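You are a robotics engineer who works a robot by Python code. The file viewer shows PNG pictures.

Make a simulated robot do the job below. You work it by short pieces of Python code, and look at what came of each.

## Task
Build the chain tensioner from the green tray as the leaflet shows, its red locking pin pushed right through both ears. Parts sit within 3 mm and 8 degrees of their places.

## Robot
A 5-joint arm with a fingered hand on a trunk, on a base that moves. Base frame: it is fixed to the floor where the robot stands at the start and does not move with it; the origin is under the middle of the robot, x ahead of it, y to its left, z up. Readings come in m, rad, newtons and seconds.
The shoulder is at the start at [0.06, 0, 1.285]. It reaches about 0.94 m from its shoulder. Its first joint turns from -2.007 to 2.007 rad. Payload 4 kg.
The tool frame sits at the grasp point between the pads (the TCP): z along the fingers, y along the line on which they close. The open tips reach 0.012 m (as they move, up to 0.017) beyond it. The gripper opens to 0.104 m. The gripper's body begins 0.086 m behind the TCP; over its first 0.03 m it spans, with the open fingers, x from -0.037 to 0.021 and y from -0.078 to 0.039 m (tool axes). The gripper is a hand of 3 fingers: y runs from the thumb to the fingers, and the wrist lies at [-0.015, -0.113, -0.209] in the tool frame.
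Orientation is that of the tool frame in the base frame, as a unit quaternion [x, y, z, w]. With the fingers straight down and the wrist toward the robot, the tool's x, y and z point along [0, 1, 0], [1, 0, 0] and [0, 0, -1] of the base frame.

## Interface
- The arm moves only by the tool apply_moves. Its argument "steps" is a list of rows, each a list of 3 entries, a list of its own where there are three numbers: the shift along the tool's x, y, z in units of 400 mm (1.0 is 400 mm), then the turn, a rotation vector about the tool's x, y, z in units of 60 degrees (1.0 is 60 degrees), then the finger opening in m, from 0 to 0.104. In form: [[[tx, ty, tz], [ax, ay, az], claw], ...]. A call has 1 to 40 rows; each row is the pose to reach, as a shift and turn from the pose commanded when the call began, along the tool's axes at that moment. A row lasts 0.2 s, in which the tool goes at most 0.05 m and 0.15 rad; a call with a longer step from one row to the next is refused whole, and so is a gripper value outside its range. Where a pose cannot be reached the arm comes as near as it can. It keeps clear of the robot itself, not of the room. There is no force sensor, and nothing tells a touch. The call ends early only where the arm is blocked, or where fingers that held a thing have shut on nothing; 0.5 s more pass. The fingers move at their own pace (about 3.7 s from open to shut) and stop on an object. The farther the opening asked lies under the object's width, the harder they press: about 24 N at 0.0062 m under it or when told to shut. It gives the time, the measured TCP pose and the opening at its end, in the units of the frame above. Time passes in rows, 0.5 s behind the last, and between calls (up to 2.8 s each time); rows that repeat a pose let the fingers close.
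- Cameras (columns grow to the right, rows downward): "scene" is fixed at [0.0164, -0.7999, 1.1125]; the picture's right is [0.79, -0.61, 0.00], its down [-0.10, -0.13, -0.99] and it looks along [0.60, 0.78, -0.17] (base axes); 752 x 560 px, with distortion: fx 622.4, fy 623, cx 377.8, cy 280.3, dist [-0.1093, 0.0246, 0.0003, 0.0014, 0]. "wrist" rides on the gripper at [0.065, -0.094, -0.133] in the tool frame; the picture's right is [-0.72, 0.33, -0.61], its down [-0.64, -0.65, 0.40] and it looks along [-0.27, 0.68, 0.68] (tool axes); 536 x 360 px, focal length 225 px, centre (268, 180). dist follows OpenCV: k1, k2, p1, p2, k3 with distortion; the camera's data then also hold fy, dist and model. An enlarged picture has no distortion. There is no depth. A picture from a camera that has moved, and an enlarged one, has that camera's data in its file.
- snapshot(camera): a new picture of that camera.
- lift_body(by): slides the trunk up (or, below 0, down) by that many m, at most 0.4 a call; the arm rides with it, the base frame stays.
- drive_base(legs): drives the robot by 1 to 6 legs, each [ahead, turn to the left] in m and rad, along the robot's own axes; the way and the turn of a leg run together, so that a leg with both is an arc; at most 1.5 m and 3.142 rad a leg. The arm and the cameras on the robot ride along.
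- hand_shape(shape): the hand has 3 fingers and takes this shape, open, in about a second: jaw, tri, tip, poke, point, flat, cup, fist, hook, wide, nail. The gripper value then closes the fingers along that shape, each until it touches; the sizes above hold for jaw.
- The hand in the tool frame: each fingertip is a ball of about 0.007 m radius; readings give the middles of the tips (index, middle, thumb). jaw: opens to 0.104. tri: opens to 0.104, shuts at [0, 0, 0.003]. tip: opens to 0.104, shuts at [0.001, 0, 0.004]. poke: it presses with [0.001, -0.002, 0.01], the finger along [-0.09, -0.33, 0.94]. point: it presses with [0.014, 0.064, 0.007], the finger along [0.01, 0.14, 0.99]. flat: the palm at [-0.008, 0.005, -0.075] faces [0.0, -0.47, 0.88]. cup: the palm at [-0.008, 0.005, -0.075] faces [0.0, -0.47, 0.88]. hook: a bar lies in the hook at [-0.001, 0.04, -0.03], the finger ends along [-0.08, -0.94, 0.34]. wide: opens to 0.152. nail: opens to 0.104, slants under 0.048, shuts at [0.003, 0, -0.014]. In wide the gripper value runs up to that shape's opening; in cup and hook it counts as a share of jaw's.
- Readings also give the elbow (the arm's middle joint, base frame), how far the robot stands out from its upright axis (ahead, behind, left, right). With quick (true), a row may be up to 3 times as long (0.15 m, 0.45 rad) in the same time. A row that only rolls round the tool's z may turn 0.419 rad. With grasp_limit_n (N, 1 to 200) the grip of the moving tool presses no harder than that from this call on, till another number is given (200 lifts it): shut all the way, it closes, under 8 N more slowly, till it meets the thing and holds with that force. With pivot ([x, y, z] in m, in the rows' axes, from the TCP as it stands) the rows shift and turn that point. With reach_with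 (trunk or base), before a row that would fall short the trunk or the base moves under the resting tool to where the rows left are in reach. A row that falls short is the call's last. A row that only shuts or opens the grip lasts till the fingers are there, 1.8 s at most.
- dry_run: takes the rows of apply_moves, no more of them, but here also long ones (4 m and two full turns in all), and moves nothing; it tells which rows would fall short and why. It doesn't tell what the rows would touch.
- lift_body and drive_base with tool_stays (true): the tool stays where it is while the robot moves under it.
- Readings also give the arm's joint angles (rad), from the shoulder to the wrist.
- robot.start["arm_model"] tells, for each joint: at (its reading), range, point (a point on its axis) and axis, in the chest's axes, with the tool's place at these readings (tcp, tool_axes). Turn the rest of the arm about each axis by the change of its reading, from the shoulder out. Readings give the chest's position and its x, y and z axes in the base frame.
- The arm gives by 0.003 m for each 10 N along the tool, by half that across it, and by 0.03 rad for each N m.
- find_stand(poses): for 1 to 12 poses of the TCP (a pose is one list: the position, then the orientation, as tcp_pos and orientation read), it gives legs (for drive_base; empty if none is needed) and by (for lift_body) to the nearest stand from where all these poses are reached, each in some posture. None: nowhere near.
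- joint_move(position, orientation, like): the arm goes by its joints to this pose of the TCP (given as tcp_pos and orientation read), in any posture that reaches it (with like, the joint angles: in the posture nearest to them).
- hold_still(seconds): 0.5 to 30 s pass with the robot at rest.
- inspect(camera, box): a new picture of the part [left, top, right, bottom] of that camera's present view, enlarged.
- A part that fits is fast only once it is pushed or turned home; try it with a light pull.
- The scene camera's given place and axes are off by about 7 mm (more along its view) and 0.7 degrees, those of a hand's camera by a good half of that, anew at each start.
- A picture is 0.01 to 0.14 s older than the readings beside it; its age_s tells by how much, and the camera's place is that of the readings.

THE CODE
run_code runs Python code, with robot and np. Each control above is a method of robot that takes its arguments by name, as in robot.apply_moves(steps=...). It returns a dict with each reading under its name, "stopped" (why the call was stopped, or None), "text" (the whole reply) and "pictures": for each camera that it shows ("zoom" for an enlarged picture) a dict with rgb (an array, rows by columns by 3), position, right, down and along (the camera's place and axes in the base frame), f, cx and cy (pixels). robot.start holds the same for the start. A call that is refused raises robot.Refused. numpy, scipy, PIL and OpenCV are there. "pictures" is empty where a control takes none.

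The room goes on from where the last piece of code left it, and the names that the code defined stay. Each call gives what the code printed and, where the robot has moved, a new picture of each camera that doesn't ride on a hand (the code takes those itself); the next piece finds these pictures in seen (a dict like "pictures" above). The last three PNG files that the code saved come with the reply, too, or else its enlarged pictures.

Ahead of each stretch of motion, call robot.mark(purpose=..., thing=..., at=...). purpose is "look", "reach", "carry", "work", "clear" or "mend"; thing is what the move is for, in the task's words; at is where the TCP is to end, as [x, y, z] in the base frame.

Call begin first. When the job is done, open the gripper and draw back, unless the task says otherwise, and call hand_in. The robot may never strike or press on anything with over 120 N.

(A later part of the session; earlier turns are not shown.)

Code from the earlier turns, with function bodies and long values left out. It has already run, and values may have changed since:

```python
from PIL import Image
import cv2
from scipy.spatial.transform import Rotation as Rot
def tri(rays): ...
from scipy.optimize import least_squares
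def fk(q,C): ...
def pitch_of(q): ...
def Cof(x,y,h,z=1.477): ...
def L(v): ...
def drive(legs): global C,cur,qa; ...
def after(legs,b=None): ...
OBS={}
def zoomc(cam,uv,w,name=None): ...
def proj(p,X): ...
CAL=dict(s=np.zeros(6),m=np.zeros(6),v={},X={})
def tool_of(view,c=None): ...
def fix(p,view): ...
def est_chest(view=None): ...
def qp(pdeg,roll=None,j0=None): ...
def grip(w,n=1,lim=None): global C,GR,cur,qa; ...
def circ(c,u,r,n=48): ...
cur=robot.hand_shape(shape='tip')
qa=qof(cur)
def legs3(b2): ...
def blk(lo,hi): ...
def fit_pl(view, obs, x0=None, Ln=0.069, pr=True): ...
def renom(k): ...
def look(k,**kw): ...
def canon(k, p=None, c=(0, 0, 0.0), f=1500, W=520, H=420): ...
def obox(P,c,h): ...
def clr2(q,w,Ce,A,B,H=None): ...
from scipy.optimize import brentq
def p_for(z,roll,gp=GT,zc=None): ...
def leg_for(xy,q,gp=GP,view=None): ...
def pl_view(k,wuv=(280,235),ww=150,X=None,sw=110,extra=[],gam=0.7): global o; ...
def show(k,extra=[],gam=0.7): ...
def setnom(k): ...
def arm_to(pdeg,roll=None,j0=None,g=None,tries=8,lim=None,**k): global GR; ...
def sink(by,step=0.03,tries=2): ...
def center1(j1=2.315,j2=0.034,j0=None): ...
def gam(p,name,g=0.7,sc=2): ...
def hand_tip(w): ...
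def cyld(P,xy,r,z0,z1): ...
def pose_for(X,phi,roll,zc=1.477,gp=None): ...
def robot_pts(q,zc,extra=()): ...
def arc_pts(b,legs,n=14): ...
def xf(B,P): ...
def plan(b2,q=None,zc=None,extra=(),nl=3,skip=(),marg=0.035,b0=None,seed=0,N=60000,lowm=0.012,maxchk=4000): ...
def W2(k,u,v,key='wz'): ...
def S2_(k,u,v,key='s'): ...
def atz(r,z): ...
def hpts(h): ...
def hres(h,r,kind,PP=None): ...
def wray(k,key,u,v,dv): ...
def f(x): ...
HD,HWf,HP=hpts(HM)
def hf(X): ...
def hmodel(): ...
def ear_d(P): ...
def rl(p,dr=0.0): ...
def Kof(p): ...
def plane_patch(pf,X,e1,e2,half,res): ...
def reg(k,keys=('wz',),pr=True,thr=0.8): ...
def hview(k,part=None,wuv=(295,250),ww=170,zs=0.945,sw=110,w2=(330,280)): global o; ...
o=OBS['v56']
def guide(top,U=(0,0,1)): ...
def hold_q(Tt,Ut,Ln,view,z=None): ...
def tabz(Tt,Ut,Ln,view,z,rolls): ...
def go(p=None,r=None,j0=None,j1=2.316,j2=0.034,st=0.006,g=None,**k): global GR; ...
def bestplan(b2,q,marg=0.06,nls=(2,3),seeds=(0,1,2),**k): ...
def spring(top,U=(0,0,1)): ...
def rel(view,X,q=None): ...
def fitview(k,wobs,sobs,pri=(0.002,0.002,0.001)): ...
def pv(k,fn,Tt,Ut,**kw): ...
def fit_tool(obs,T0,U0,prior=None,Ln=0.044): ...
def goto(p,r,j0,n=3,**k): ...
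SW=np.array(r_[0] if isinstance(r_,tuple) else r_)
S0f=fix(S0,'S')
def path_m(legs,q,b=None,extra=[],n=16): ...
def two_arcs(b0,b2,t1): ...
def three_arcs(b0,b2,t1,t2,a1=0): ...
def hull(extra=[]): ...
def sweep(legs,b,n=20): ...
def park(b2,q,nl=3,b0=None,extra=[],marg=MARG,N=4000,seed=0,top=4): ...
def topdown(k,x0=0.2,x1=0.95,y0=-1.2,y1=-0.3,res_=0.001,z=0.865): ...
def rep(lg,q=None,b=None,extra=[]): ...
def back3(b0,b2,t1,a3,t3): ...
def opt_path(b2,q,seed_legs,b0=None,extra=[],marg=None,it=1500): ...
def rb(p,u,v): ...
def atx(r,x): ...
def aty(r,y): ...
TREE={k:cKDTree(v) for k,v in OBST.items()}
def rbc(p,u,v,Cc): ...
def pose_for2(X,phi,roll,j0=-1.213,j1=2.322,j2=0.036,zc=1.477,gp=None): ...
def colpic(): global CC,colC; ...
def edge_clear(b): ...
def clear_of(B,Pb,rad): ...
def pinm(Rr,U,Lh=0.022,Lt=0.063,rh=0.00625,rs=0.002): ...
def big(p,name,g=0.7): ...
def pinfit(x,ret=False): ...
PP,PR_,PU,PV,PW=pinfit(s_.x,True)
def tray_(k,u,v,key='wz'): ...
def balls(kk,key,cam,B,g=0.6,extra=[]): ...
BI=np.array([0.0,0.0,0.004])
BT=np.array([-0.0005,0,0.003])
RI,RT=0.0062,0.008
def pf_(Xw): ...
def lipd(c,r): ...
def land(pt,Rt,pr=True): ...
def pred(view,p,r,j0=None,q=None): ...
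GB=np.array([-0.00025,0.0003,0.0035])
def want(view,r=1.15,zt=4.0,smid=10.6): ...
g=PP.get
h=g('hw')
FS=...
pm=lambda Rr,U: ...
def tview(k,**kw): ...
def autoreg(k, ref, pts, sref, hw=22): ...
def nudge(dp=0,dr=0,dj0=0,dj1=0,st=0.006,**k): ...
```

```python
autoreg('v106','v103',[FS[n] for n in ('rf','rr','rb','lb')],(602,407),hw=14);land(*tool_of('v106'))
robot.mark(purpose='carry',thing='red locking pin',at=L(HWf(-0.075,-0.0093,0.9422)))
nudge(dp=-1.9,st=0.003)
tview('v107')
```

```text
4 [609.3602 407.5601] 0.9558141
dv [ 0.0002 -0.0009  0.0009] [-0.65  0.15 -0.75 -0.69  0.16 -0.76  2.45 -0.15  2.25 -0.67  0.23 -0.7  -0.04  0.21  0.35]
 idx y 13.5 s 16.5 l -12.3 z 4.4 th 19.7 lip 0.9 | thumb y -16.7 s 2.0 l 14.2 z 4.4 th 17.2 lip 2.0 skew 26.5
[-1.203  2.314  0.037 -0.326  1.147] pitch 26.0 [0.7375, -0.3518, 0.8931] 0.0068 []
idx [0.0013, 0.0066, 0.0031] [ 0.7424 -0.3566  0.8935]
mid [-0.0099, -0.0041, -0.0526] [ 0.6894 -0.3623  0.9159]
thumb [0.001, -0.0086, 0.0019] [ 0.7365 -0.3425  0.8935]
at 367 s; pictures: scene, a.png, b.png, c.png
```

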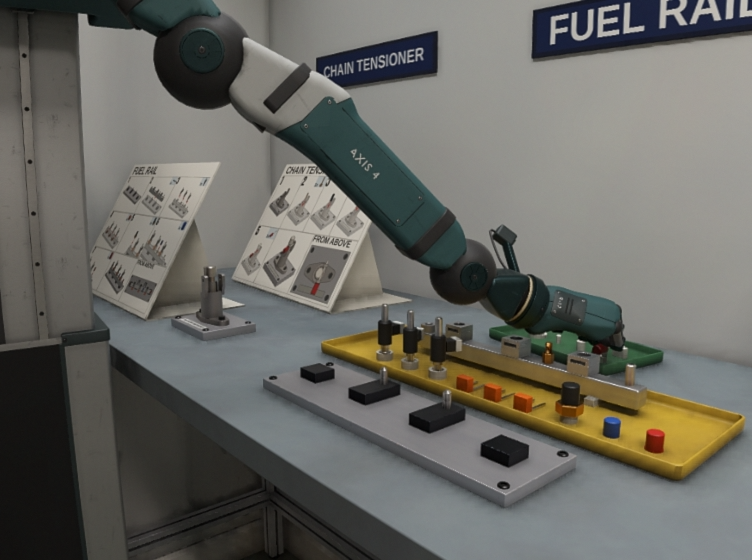

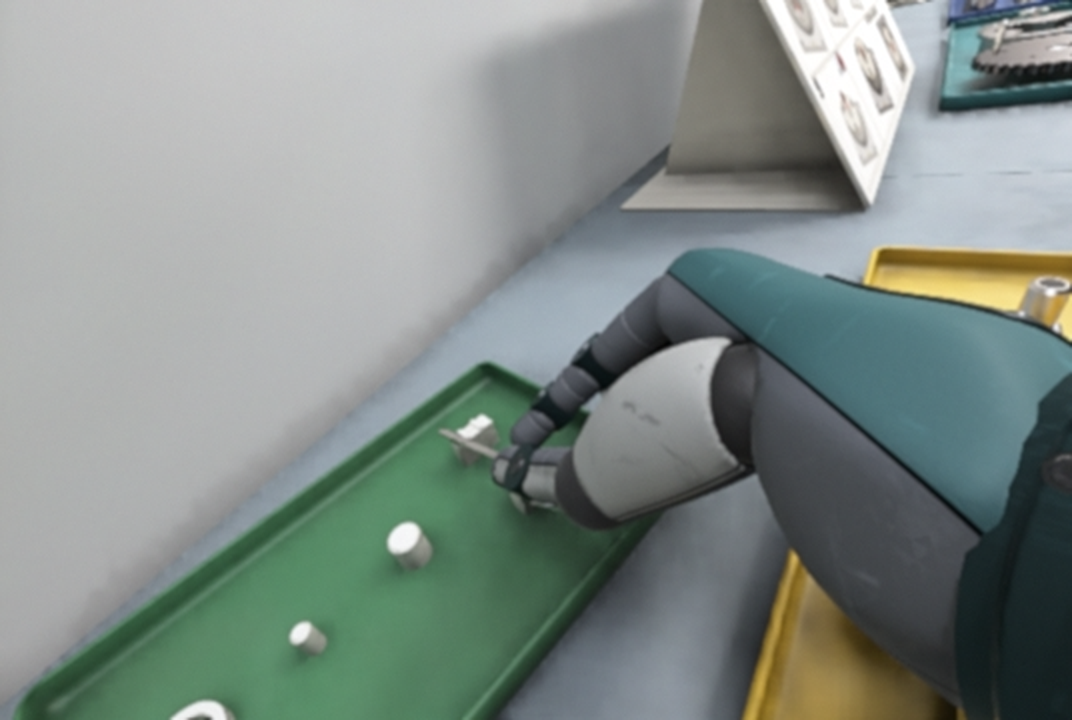

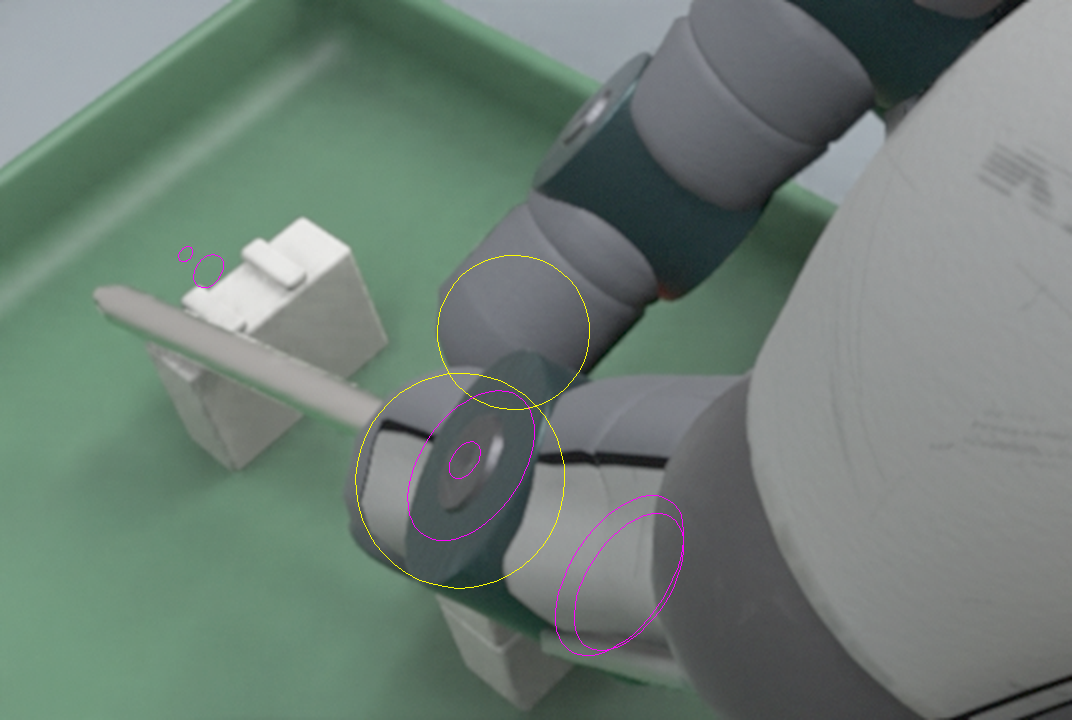

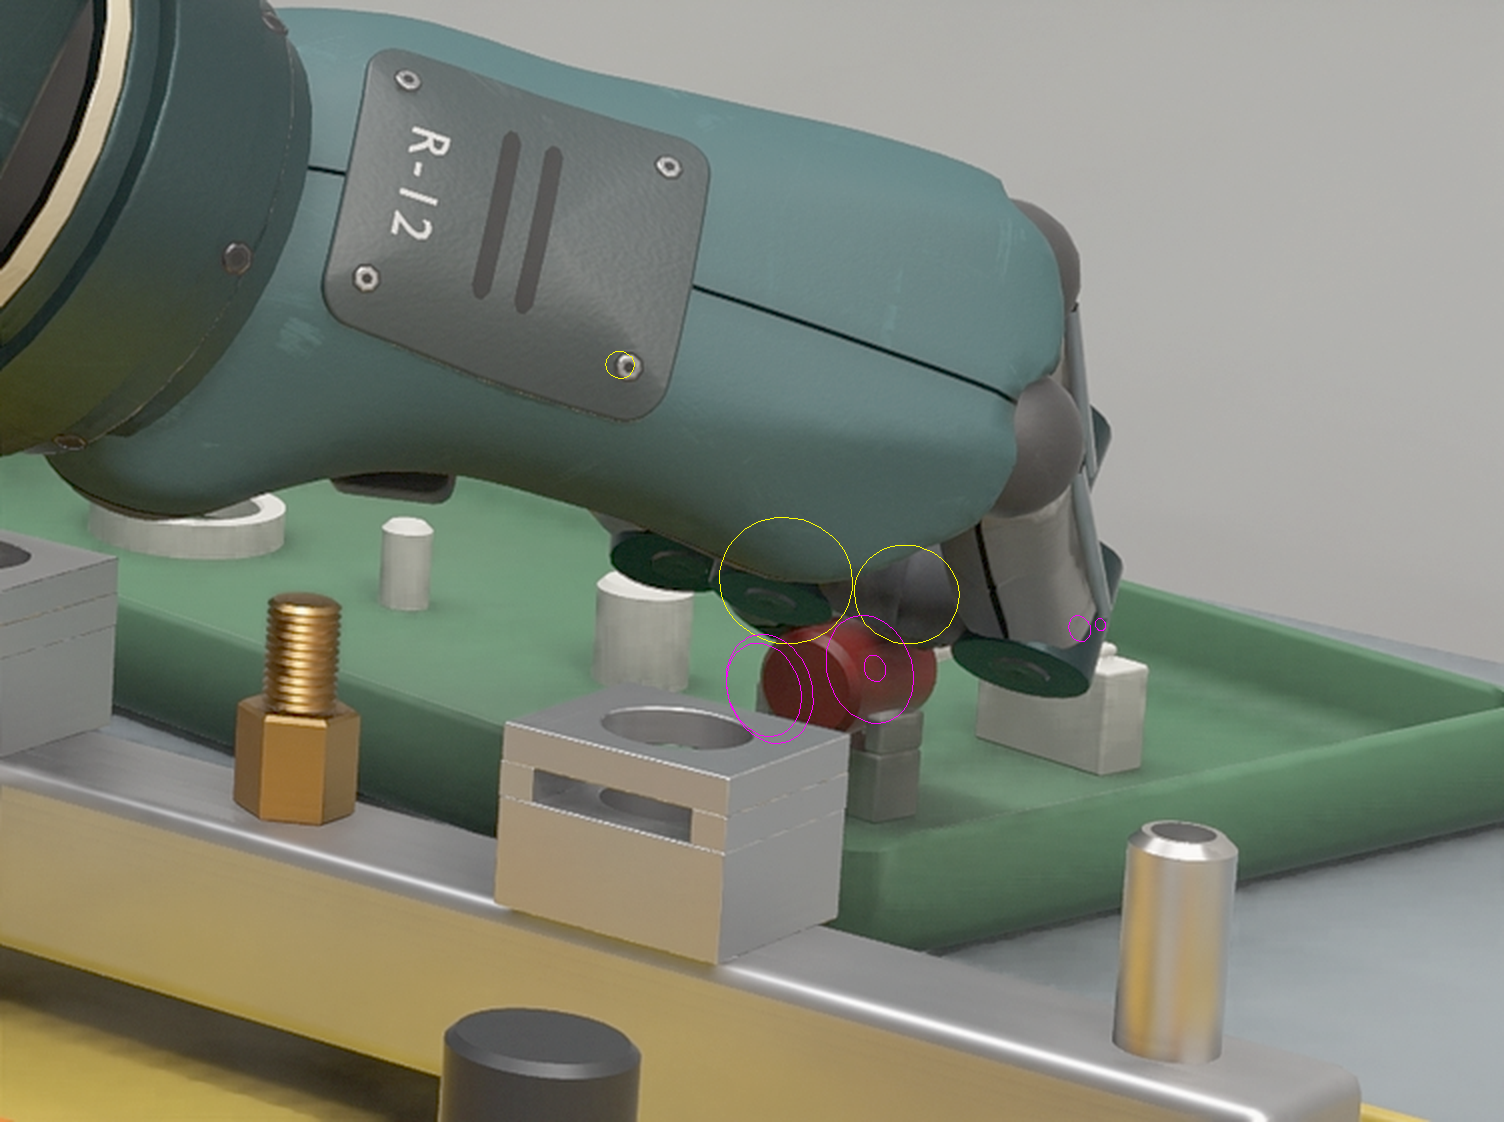

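```python
robot.mark(purpose='mend',thing='red locking pin',at=L(PR_+PU*0.035+PV*0.004+[0,0,0.002]))
nudge(dp=-0.5,g=0.02)
tview('v108')
big(zoomc('wrist',(255,228),90),'a.png',0.6)
```

```text
[-1.203  2.32   0.03  -0.33   1.145] pitch 25.7 [0.7389, -0.3524, 0.8934] 0.0189 []
idx [0.0003, 0.0166, 0.0043] [ 0.7464 -0.3666  0.8927]
mid [-0.009, -0.0029, -0.0479] [ 0.6942 -0.3627  0.9141]
thumb [0.0003, -0.0177, 0.003] [ 0.7344 -0.3344  0.8922]
at 368 s; pictures: scene, b.png, c.png, a.png
```

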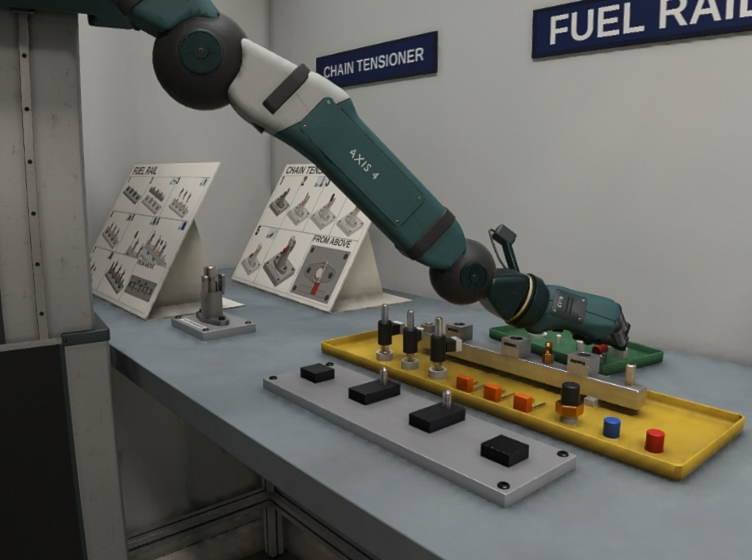

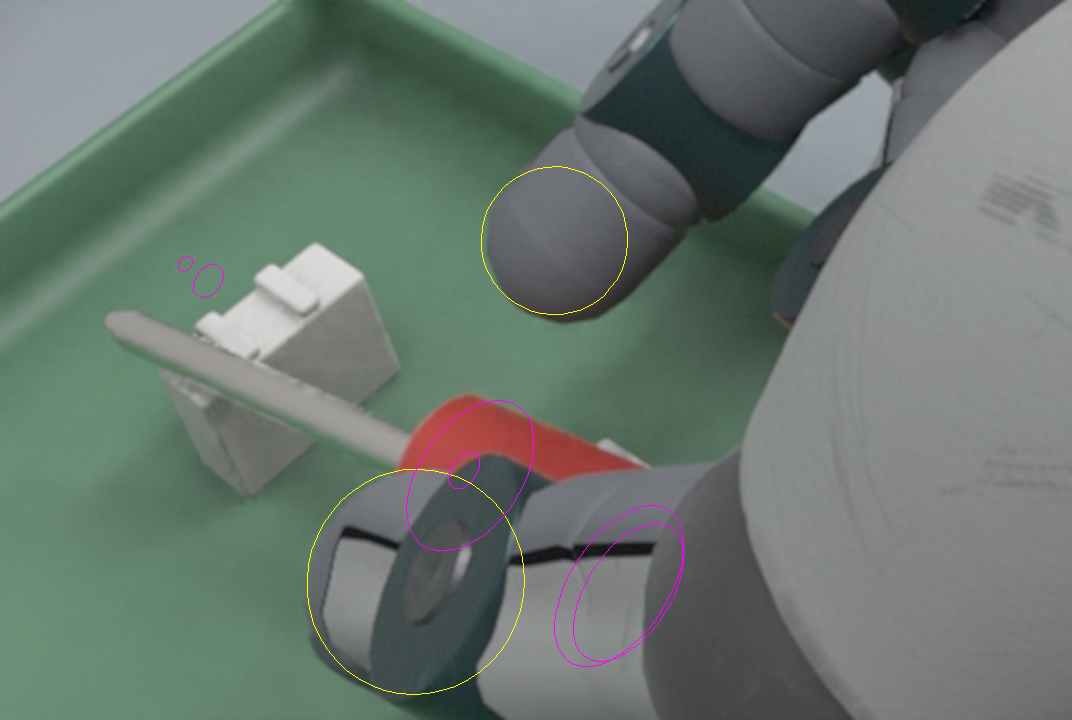

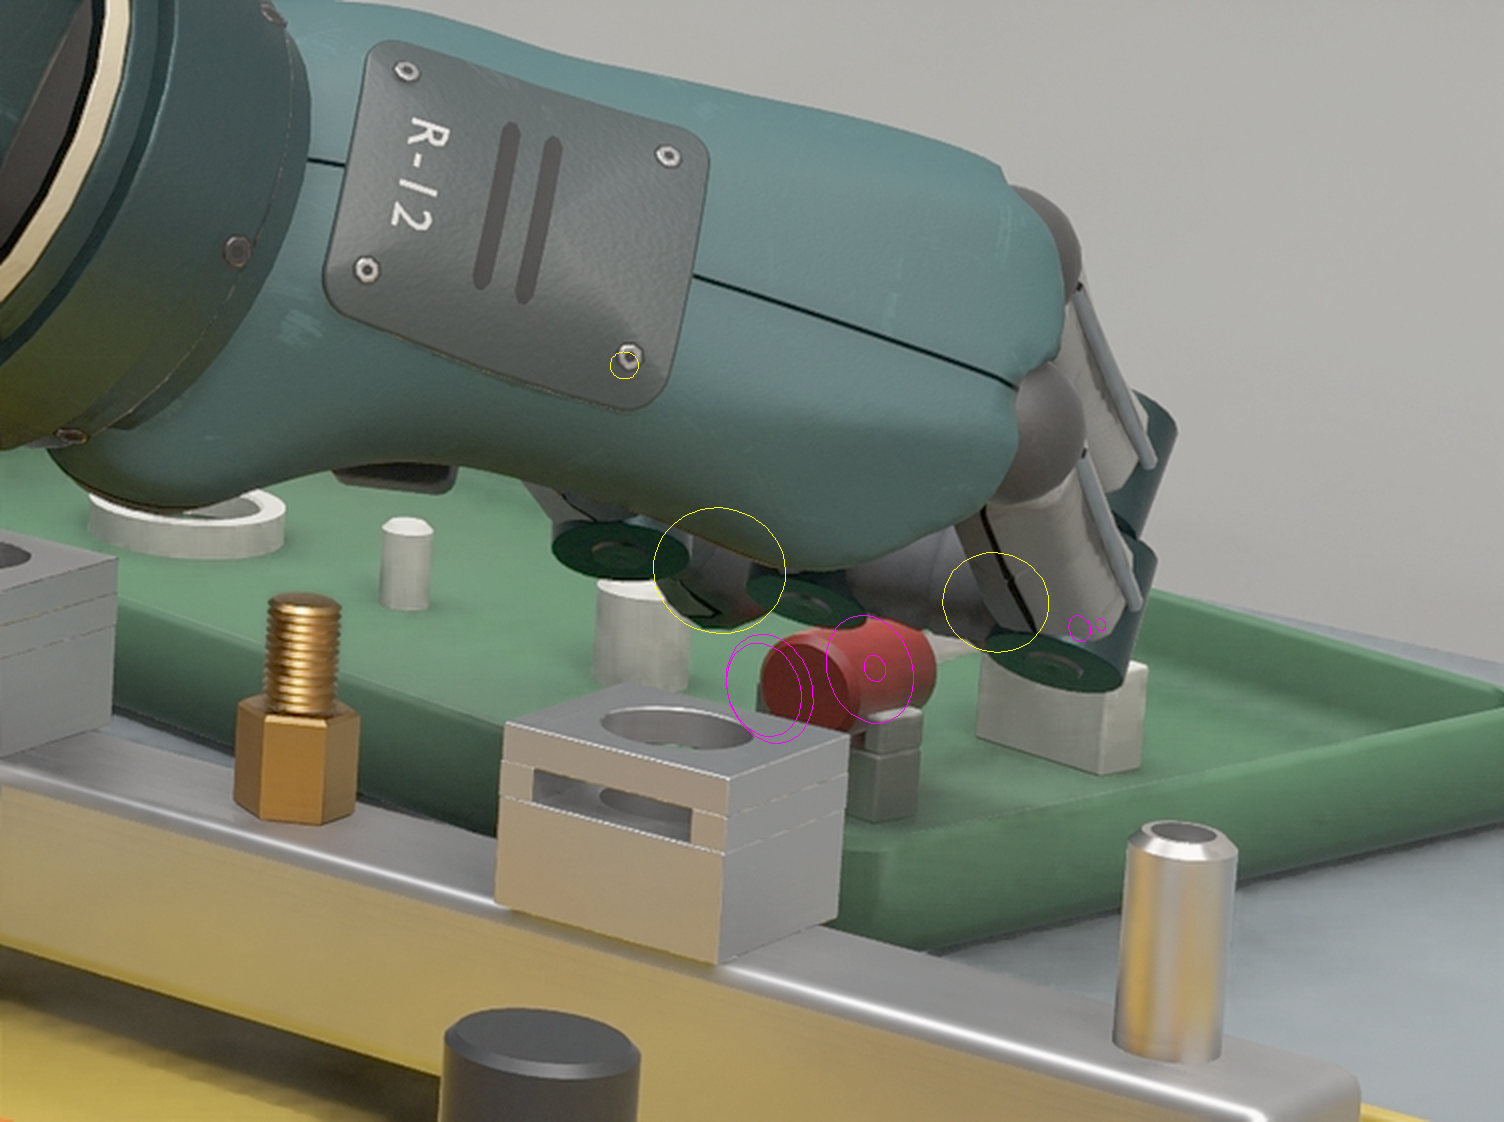

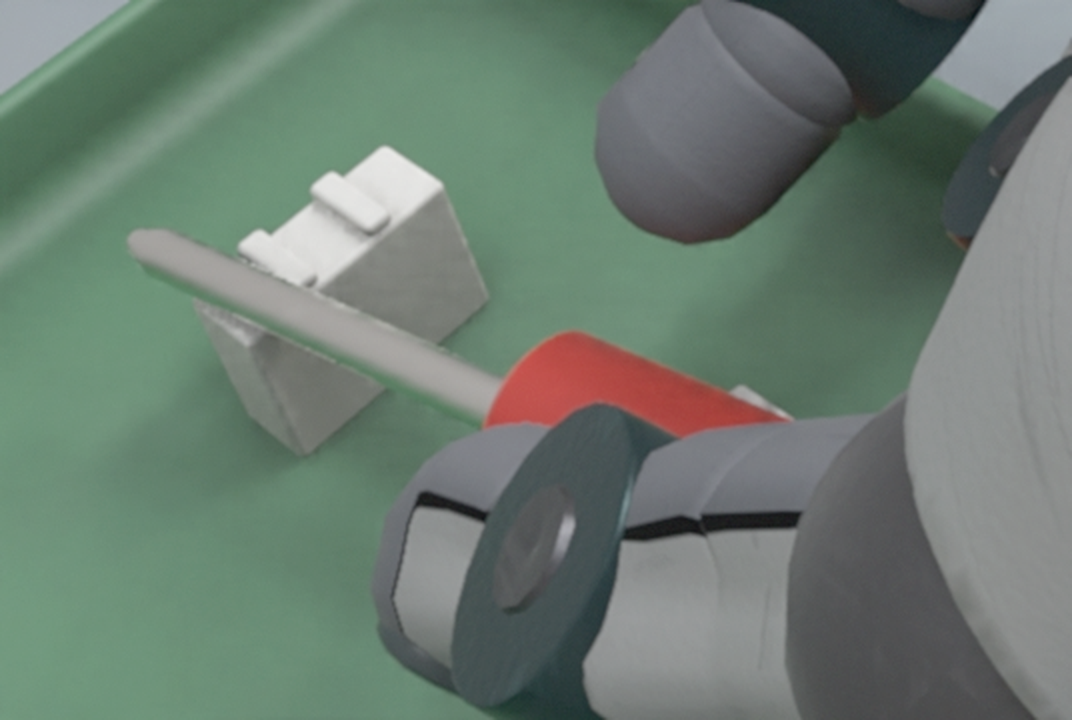

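```python
k='v108';FS0={n:v.copy() for n,v in FS.items()};PR0,PU0=PR_.copy(),PU.copy()
FS0.update(rfb=PW(g('f1'),-h,g('zf')),Rrb=PW(g('s0'),-h,g('zf')),Rfb=PW(g('s1'),-h,g('zf')))
def unit(v):return v/np.linalg.norm(v)
def f2(x,ret=False):
    Rz=Rot.from_euler('z',x[2]).as_matrix();F={n:PR0+Rz@(v-PR0)+[x[0],x[1],0] for n,v in FS0.items()}
    O=PR0+x[3:6];U=np.array([np.cos(x[6])*np.cos(x[7]),np.sin(x[6])*np.cos(x[7]),np.sin(x[7])]);d=np.r_[x[8:11],0,0,0];r=[]
    def wr(u,v):oo,dd=wray(k,'wz',u,v,d);return oo,unit(dd)
    def sr(u,v):oo,dd=S2_(k,u,v);return oo,unit(dd)
    for rr,uv,Xp in [(wr,(316,241),F['rf']),(wr,(364,275),F['rr']),(wr,(401,368),F['rb']),(wr,(249,496),F['lb']),(wr,(203,408),F['lr']),(sr,(1102,775),F['rb']),(sr,(1141,766),F['rfb']),(sr,(976,732),F['lb']),(sr,(874,824),F['Rrb']),(sr,(918,814),F['Rfb']),(sr,(924,710),F['Rf']),(wr,(112,322),O+U*0.0628)]:
        oo,dd=rr(*uv);r+=list(np.cross(Xp-oo,dd))
    for rr,uvs,s,rad in [(sr,[(762,680),(797,638),(847,697),(812,731)],0,0.006),(sr,[(936,675),(893,619)],0.0192,0.0069),(wr,[(470,394),(400,465),(428,418)],0.0192,0.0069)]:
        for uv in uvs:
            oo,dd=rr(*uv);Q=oo+dd*((O+U*s-oo)@U)/(dd@U);r.append(np.linalg.norm(Q-O-U*s)-rad)
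    for rr,uvs,rad in [(wr,[(560,428)],0.0069),(wr,[(200,338),(350,406),(200,386),(350,446)],0.0018)]:
        for uv in uvs:
            oo,dd=rr(*uv);n=np.cross(dd,U);r.append(abs((O-oo)@n)/np.linalg.norm(n)-rad)
    p,R=OBS[k]['nom'];oo,dd=sr(629,356);r+=list(np.cross(p+d[:3]+R@np.array(SW)-oo,dd))
    if ret:return F,O,U
    return np.r_[np.array(r)/0.0002,d[:3]/[0.002,0.002,0.001],x[7]/0.015]
s_=least_squares(f2,np.r_[0.001,-0.001,0,0.003,-0.003,0,0.05,0,0,0,0],x_scale=1e-3);print(s_.x,s_.fun.std()*0.2,np.abs(s_.fun).max()*0.2)
FS,PR_,PU=f2(s_.x,True);PV=unit(np.cross([0,0,1],PU));CAL['v'][k]=np.r_[s_.x[8:],0,0,0];print(PR_,PU,PR_+PU*0.034)
B_=[(0,0.0166,0.004,0.0062),(-0.0005,-0.0163,0.003,0.008),(*SW,0.0015)]
balls(k,'wz','w',B_,extra=pm(PR_,PU)).save('b.png');balls(k,'s','s',B_,extra=pm(PR_,PU)).save('c.png')
def land2(pt,Rt,pr=True):
    out=[]
    for B,r,sg in ((BI,RI,1),(BT,RT,-1)):
        def c(y):d=pt+Rt@(B+[0,y,0])-PR_;return np.array([d@PU,d@PV,d@np.cross(PU,PV)])
        y=brentq(lambda y:c(y)[1]+sg*(r+0.0018),-0.08,0.08);cc=c(y);out.append(np.r_[y-sg*(r+0.0018),cc]*1000)
    if pr:print(' idx y0 %.1f s %.1f l %.1f z %.2f'%tuple(out[0]),'| thumb y0 %.1f s %.1f l %.1f z %.2f'%tuple(out[1]),'skew %.1f'%np.degrees(np.arcsin(Rt[:,1]@PU)))
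    return np.array(out)
Xs=PR_+PU*0.034
for r in (1.15,1.25,1.35,1.45):
    p=brentq(lambda p:(lambda a:a[0]+a[1]@GB)(pred(k,p,r))[2]-Xs[2],24,36);lg=leg_for(Xs,qp(p,r),GB,k);b=after([lg]);Ce=est_chest(k);b2=after([lg],(Ce[0][0],Ce[0][1],np.arctan2(Ce[1][1,0],Ce[1][0,0])))
    pp,R=fk(qp(p,r),Cof(*b2,Ce[0][2]));H=hand_tip(0.02);P=pp+H[:,:3]@R.T;dd=TREE['rail'].query(P)[0]-H[:,3]
    print(r,'p %.1f'%p,lg,'edge %.3f'%edge_clear(b),'rail %.4f'%dd.min(),H[dd.argmin()],'inj %.3f'%(TREE['inj'].query(P)[0]-H[:,3]).min(),'PIP',pp+R@[-0.0209,0.0321,-0.0314],'DIP',pf_(pp+R@[-0.0183,0.0033,-0.0329]));land2(pp,R)
```

```text
[ 0.0008 -0.0012  0.0054  0.0043 -0.0029  0.0003  0.0388 -0.0242  0.0016  0.0003  0.001 ] 0.19657456477694574 0.8981344999355105
[ 0.7311 -0.3513  0.8805] [ 0.999   0.0387 -0.0242] [ 0.7651 -0.35    0.8797]
error radial 0.0278 left 0.0108  z 0.8797
1.15 p 29.5 [0.0739 0.1072] edge 0.043 rail 0.0174 [-0.0151 -0.0713 -0.1533  0.036 ] inj 0.047 PIP [ 0.7419 -0.3957  0.8842] DIP [-0.0017 -0.0181  0.0071]
 idx y0 1.2 s 38.1 l -8.0 z 0.10 | thumb y0 -0.8 s 29.5 l 9.8 z 0.34 skew 22.5
error radial 0.0277 left 0.0108  z 0.8797
1.25 p 30.4 [0.0739 0.1073] edge 0.043 rail 0.0164 [-0.0151 -0.0713 -0.1533  0.036 ] inj 0.047 PIP [ 0.7396 -0.3947  0.88  ] DIP [-0.0026 -0.0169  0.005 ]
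 idx y0 1.0 s 37.6 l -8.0 z -0.54 | thumb y0 -0.6 s 30.0 l 9.8 z 1.13 skew 19.8
error radial 0.0277 left 0.0113  z 0.8797
1.35 p 31.4 [0.0736 0.1075] edge 0.043 rail 0.0157 [-0.0151 -0.0713 -0.1533  0.036 ] inj 0.047 PIP [ 0.7374 -0.3932  0.8759] DIP [-0.0035 -0.0154  0.0031]
 idx y0 0.9 s 37.2 l -8.0 z -1.18 | thumb y0 -0.5 s 30.5 l 9.8 z 1.92 skew 17.1
error radial 0.0275 left 0.0121  z 0.8797
1.45 p 32.3 [0.073  0.1079] edge 0.043 rail 0.0137 [-0.012 -0.04  -0.122  0.027] inj 0.047 PIP [ 0.7353 -0.3912  0.8719] DIP [-0.0042 -0.0136  0.0013]
 idx y0 0.9 s 36.9 l -8.0 z -1.83 | thumb y0 -0.5 s 31.0 l 9.8 z 2.72 skew 14.4
at 368 s; pictures: b.png, c.png
```

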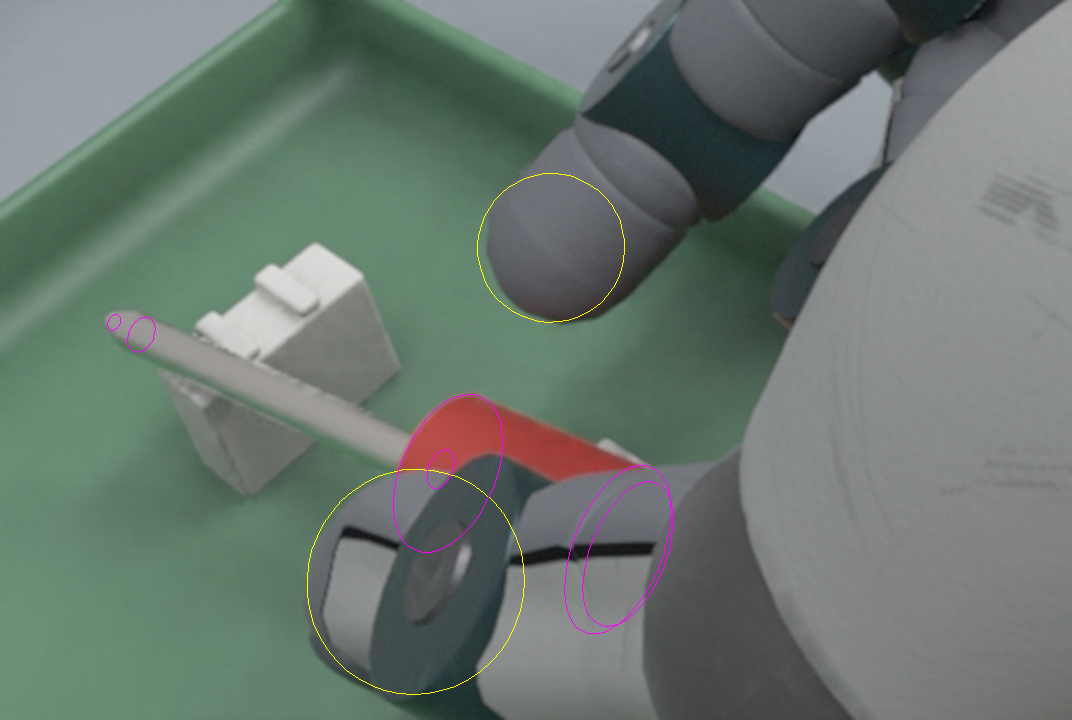

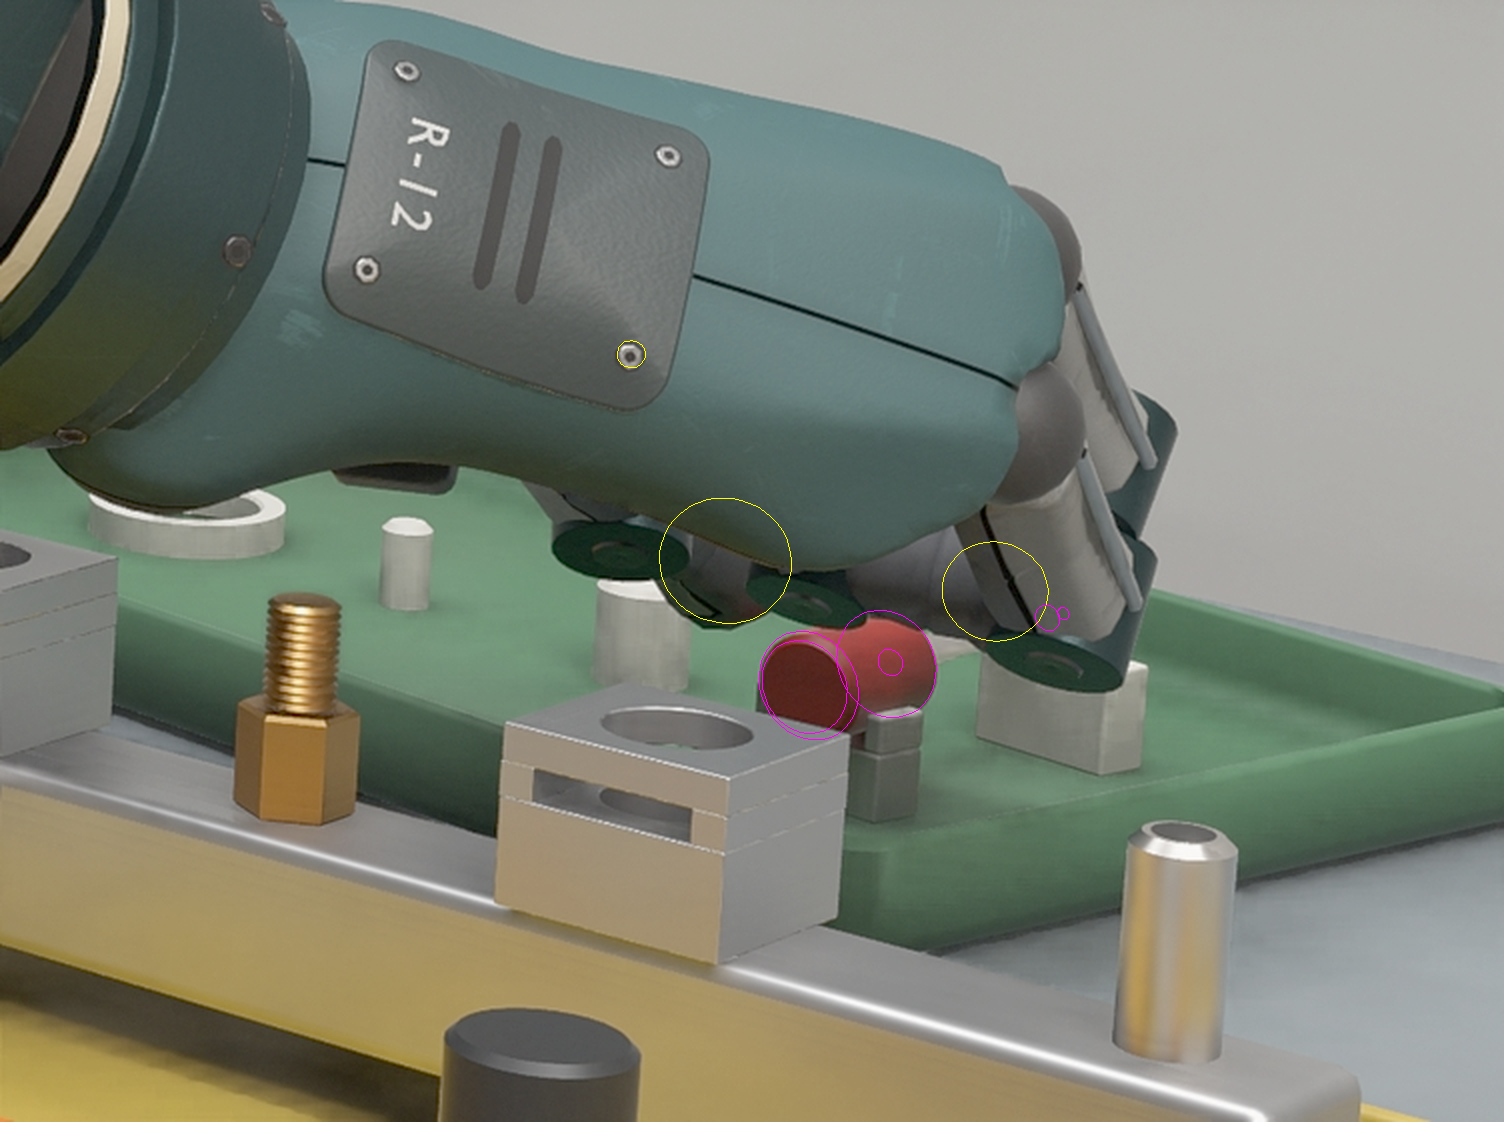

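```python
# tray corners (before the 1.4 mm shift): far-right corner and near-right corner, outer top edge
print(tri([W2('v103',484,347,'w'),W2('v100',412,430),S2_('v102',1455,722)]))
print(tri([W2('v101',764,596,'w'),S2_('v101',895,999)]))
for uv in ((700,556),(650,533),(760,590),(767,606),(730,662),(695,715)):print(uv,atz(W2('v101',*uv,'w'),0.8745))
for uv in ((640,1010),(700,1010),(750,975),(1100,900),(1500,815)):print(uv,atz(S2_('v101',*uv,'s2'),0.8745))
z=zoomc('scene',proj(S0f,[0.72,-0.375,0.885]),90);o['s2']=z;big(z,'a.png',0.55)
Image.fromarray(topdown('v101',0.66,0.84,-0.44,-0.28,0.0002,0.8745)).save('b.png')
```

```text
(array([ 0.8124, -0.4007,  0.8755]), [np.float64(8.449692500601787e-05), np.float64(0.0005800453226411332), np.float64(0.0005543379357376459)])
(array([ 0.6928, -0.3844,  0.8741]), [np.float64(0.0017305696242464717), np.float64(0.0017305696242465565)])
(700, 556) [ 0.7184 -0.3882  0.8745]
(650, 533) [ 0.743  -0.3898  0.8745]
(760, 590) [ 0.6933 -0.3842  0.8745]
(767, 606) [ 0.6893 -0.3793  0.8745]
(730, 662) [ 0.693  -0.355   0.8745]
(695, 715) [ 0.696  -0.3349  0.8745]
(640, 1010) [ 0.6931 -0.3822  0.8745]
(700, 1010) [ 0.6956 -0.3841  0.8745]
(750, 975) [ 0.7029 -0.3822  0.8745]
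(1100, 900) [ 0.7293 -0.3858  0.8745]
(1500, 815) [ 0.7605 -0.3901  0.8745]
at 368 s; pictures: a.png, b.png
```

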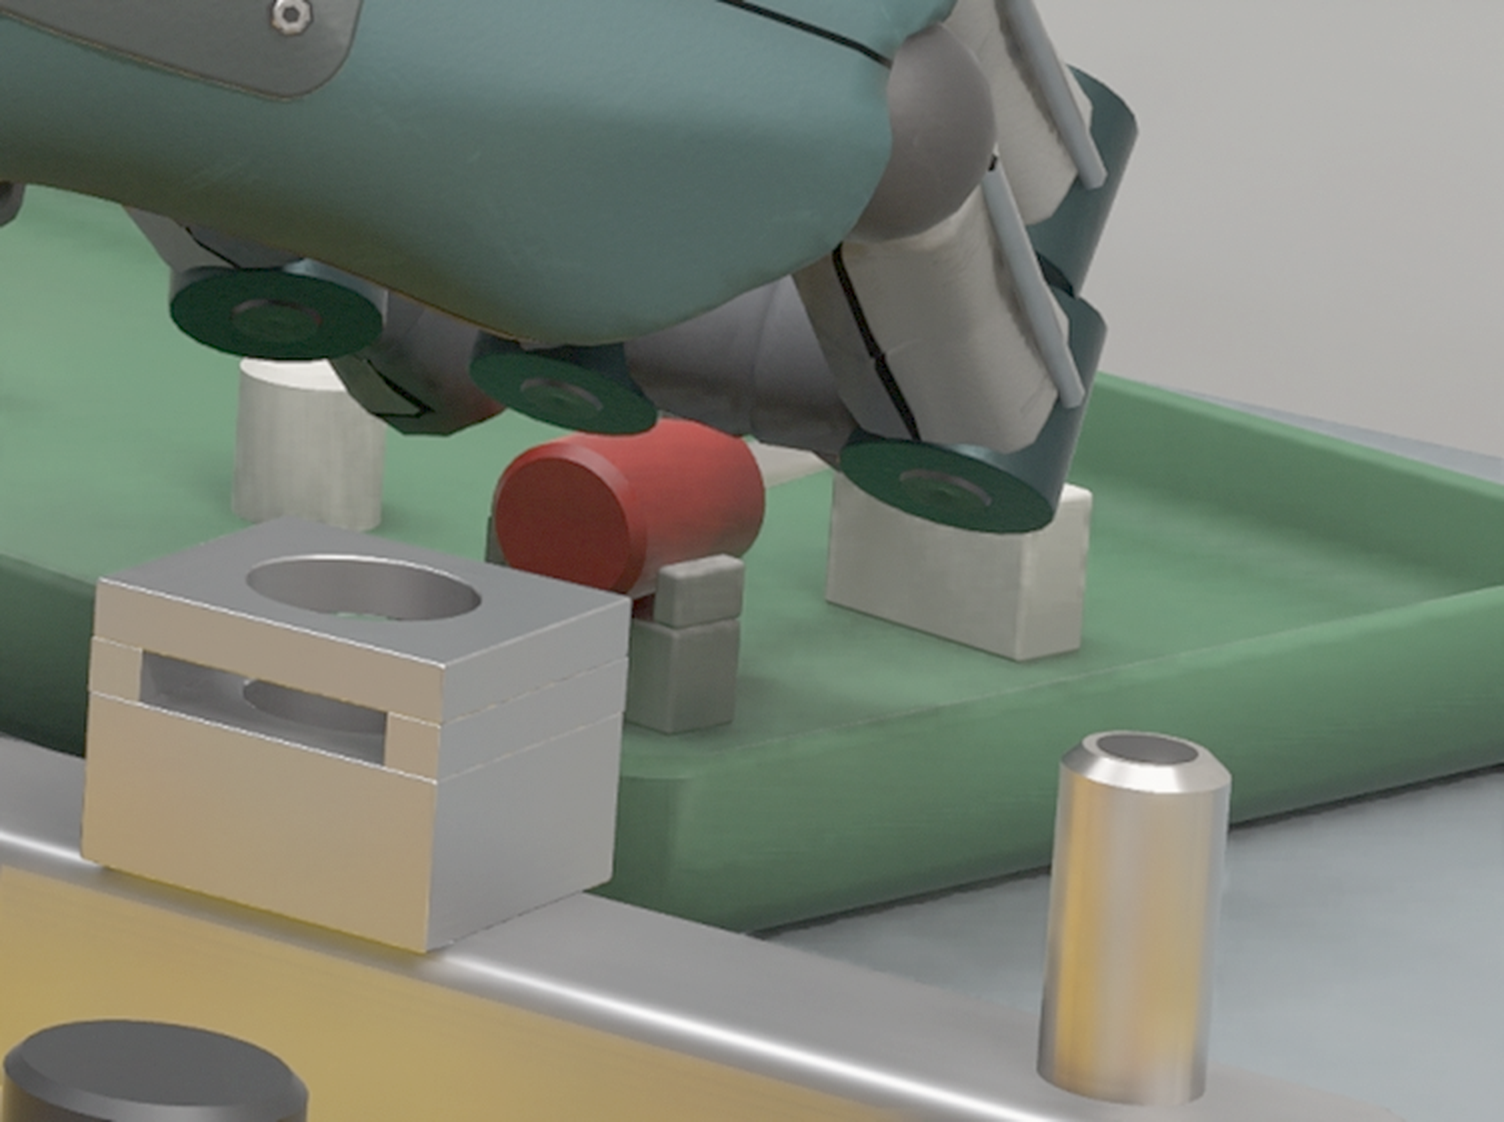

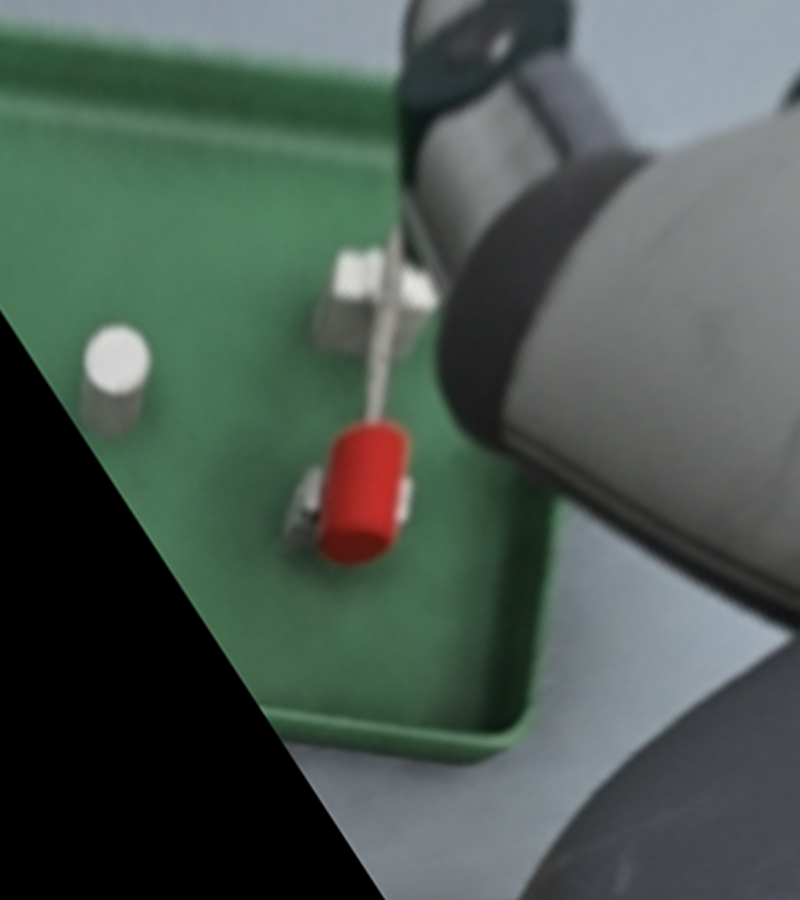

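```python
CO=PR0+[0.0008,-0.0012,0];CU=Rot.from_euler('z',0.0054).apply(PU0);CV=np.cross([0,0,1],CU)
PR_=np.array([0.7311,-0.3513,0.8803]);PU=unit(np.array([0.999,0.0387,-0.015]));PV=unit(np.cross([0,0,1],PU));PZ=np.cross(PU,PV)
def pf_(Xw):d=Xw-PR_;return np.array([d@PU,d@PV,d@PZ])
def lipw(Xw,r):d=Xw-CO;return lipd([d@CU,d@CV,d[2]],r)
def rimw(Xw,r):
    d=Xw-CO;q=np.array([abs(d@CV+0.0385)-0.0017,Xw[2]-0.875]);return np.linalg.norm(np.maximum(q,0))+min(q.max(),0)-r
print([(np.array(p_)-PR0)@np.cross([0,0,1],PU0) for p_ in ([0.7184,-0.3882,0.8745],[0.7293,-0.3858,0.8745])])
def land(pt,Rt,pr=True):
    out=[]
    for B,r,sg in ((BI,RI,1),(BT,RT,-1)):
        w_=lambda y:pt+Rt@(B+[0,y,0]);c=lambda y:pf_(w_(y))
        y0=brentq(lambda y:c(y)[1],-0.08,0.08)
        try:y=brentq(lambda y:np.hypot(*c(y)[1:])-r-0.0069,y0,y0+sg*0.04)
        except ValueError:y=y0+sg*0.015
        cc=c(y);out.append(np.r_[y,cc,np.degrees(np.arctan2(cc[2],abs(cc[1])))/1000,lipw(w_(y),r)]*1000)
    if pr:
        disc=min(rimw(pt+Rt@x,0) for x in circ(np.array([-0.0209,0.0321,-0.0314]),np.array([1.,0,0]),0.0075))
        caps=min(rimw(pt+Rt@(np.array([-0.012,0.0321,-0.0314])*(1-t)+np.array([-0.0105,0.0033,-0.0329])*t),0.008-0.001*t) for t in np.linspace(0,1,9))
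        H=hand_tip(0.02);P=pt+H[:,:3]@Rt.T
        print(' idx y %.1f s %.1f l %.1f z %.1f th %.1f lip %.1f'%tuple(out[0]),'| thumb y %.1f s %.1f l %.1f z %.1f th %.1f lip %.1f'%tuple(out[1]),'skew %.1f'%np.degrees(np.arcsin(Rt[:,1]@PU)),'rim disc %.1f caps %.1f rail %.1f'%(disc*1e3,caps*1e3,(TREE['rail'].query(P)[0]-H[:,3]).min()*1e3))
    return np.array(out)
def trial(k,r,s,dz):
    Xs=PR_+PU*s+[0,0,dz]
    p=brentq(lambda p:(lambda a:a[0]+a[1]@GB)(pred(k,p,r))[2]-Xs[2],24,36);lg=leg_for(Xs,qp(p,r),GB,k);Ce=est_chest(k);h0=np.arctan2(Ce[1][1,0],Ce[1][0,0]);b2=after([lg],(Ce[0][0],Ce[0][1],h0))
    pp,R=pred(k,p,r);Rz=Rot.from_euler('z',lg[1]).as_matrix();pp=np.r_[b2[:2],0]+Rz@(pp-np.r_[Ce[0][:2],0]);R=Rz@R
    print(r,'p %.2f'%p,lg,'edge %.3f'%edge_clear(after([lg])));land(pp,R);return p,lg
for r,dz in ((1.3,0.0015),(1.35,0.001),(1.4,0.0005)):trial(k,r,0.0142,dz)
```

```text
[np.float64(-0.040623462166213035), np.float64(-0.036747229383145404)]
error radial 0.0090 left 0.0020  z 0.8816
1.3 p 30.36 [0.0236 0.0327] edge 0.029
 idx y 14.0 s 18.1 l -13.1 z -0.1 th -0.6 lip 2.1 | thumb y -14.9 s 9.9 l 14.5 z 3.3 th 12.9 lip -0.6 skew 14.1 rim disc 0.7 caps 4.3 rail 6.9
error radial 0.0092 left 0.0023  z 0.8811
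1.35 p 30.97 [0.0242 0.0338] edge 0.029
 idx y 14.0 s 17.8 l -13.0 z -1.2 th -5.2 lip 1.6 | thumb y -14.9 s 10.3 l 14.5 z 3.4 th 13.3 lip -0.5 skew 12.8 rim disc -1.2 caps 1.8 rail 5.5
error radial 0.0094 left 0.0027  z 0.8806
1.4 p 31.57 [0.0247 0.035 ] edge 0.029
 idx y 13.9 s 17.5 l -12.9 z -2.2 th -9.7 lip 1.2 | thumb y -14.9 s 10.6 l 14.5 z 3.5 th 13.7 lip -0.5 skew 11.6 rim disc -1.3 caps -0.7 rail 4.3
at 368 s; pictures: none, as the robot has not moved
```

```python
robot.mark(purpose='mend',thing='red locking pin',at=L(PR_+PU*0.0145+[0,0,0.0035]))
p,lg=trial(k,1.36,0.0145,0.0014)
drive([lg])
def tv(kk,ref='v108',sref=(629,356),pts=('rf','rr','rb','lb')):
    tview(kk);autoreg(kk,ref,[FS[n] for n in pts],sref,hw=14)
    ft=cur['fingertips'];B=[(0,ft[0][1]+0.0008,0.004,0.0062),(-0.0005,ft[2][1]+0.0014,0.003,0.008),(*SW,0.0015)]
    balls(kk,'wz','w',B,extra=pm(PR_,PU)).save('b.png');balls(kk,'s','s',B,extra=pm(PR_,PU)).save('c.png')
if not cur['stopped']:
    go(28.8,1.36,j1=2.315,j2=0.037)
    tv('v109')
    for p in (30.5,31,31.5):print(p);land(*pred('v109',p,1.36))
```

```text
error radial 0.0092 left 0.0025  z 0.8815
1.36 p 30.95 [0.0242 0.0342] edge 0.029
 idx y 14.0 s 18.0 l -13.1 z -0.9 th -3.8 lip 1.9 | thumb y -14.8 s 10.6 l 14.4 z 3.9 th 15.2 lip -0.2 skew 12.6 rim disc -1.4 caps 1.8 rail 5.6
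drive [0.0772, -0.0553, -1.6] [-1.203  2.313  0.044 -0.339  1.145] [0.7469, -0.3534, 0.894] [] dt 1.4
[-1.203  2.309  0.047 -0.284  1.363] pitch 28.7 [0.7469, -0.3525, 0.8906] 0.0203 []
idx [-0.0001, 0.0166, 0.0044] [ 0.7542 -0.3673  0.8878]
mid [-0.0083, -0.0038, -0.0478] [ 0.702  -0.3633  0.9093]
thumb [0.0003, -0.0177, 0.003] [ 0.7445 -0.335   0.8938]
2 [666.3474 471.7823] 0.8622909
dv [ 0.0012  0.0001 -0.    ] [ 0.05  0.37 -0.12  0.29  0.21  0.16 -0.19  0.47  0.4 ]
30.5
 idx y 14.1 s 19.6 l -13.0 z 1.5 th 6.5 lip 4.0 | thumb y -13.8 s 12.4 l 13.7 z 6.0 th 23.6 lip 1.3 skew 12.7 rim disc 0.2 caps 3.8 rail 7.3
31
 idx y 14.7 s 18.8 l -13.1 z -0.5 th -2.3 lip 2.8 | thumb y -14.1 s 11.5 l 14.3 z 4.2 th 16.6 lip 0.1 skew 12.6 rim disc -1.3 caps 2.0 rail 6.4
31.5
 idx y 14.9 s 18.0 l -12.9 z -2.5 th -10.8 lip 1.7 | thumb y -14.0 s 10.6 l 14.7 z 2.5 th 9.7 lip -1.0 skew 12.5 rim disc -1.6 caps 0.3 rail 5.5
at 372 s; pictures: scene, a.png, b.png, c.png
```

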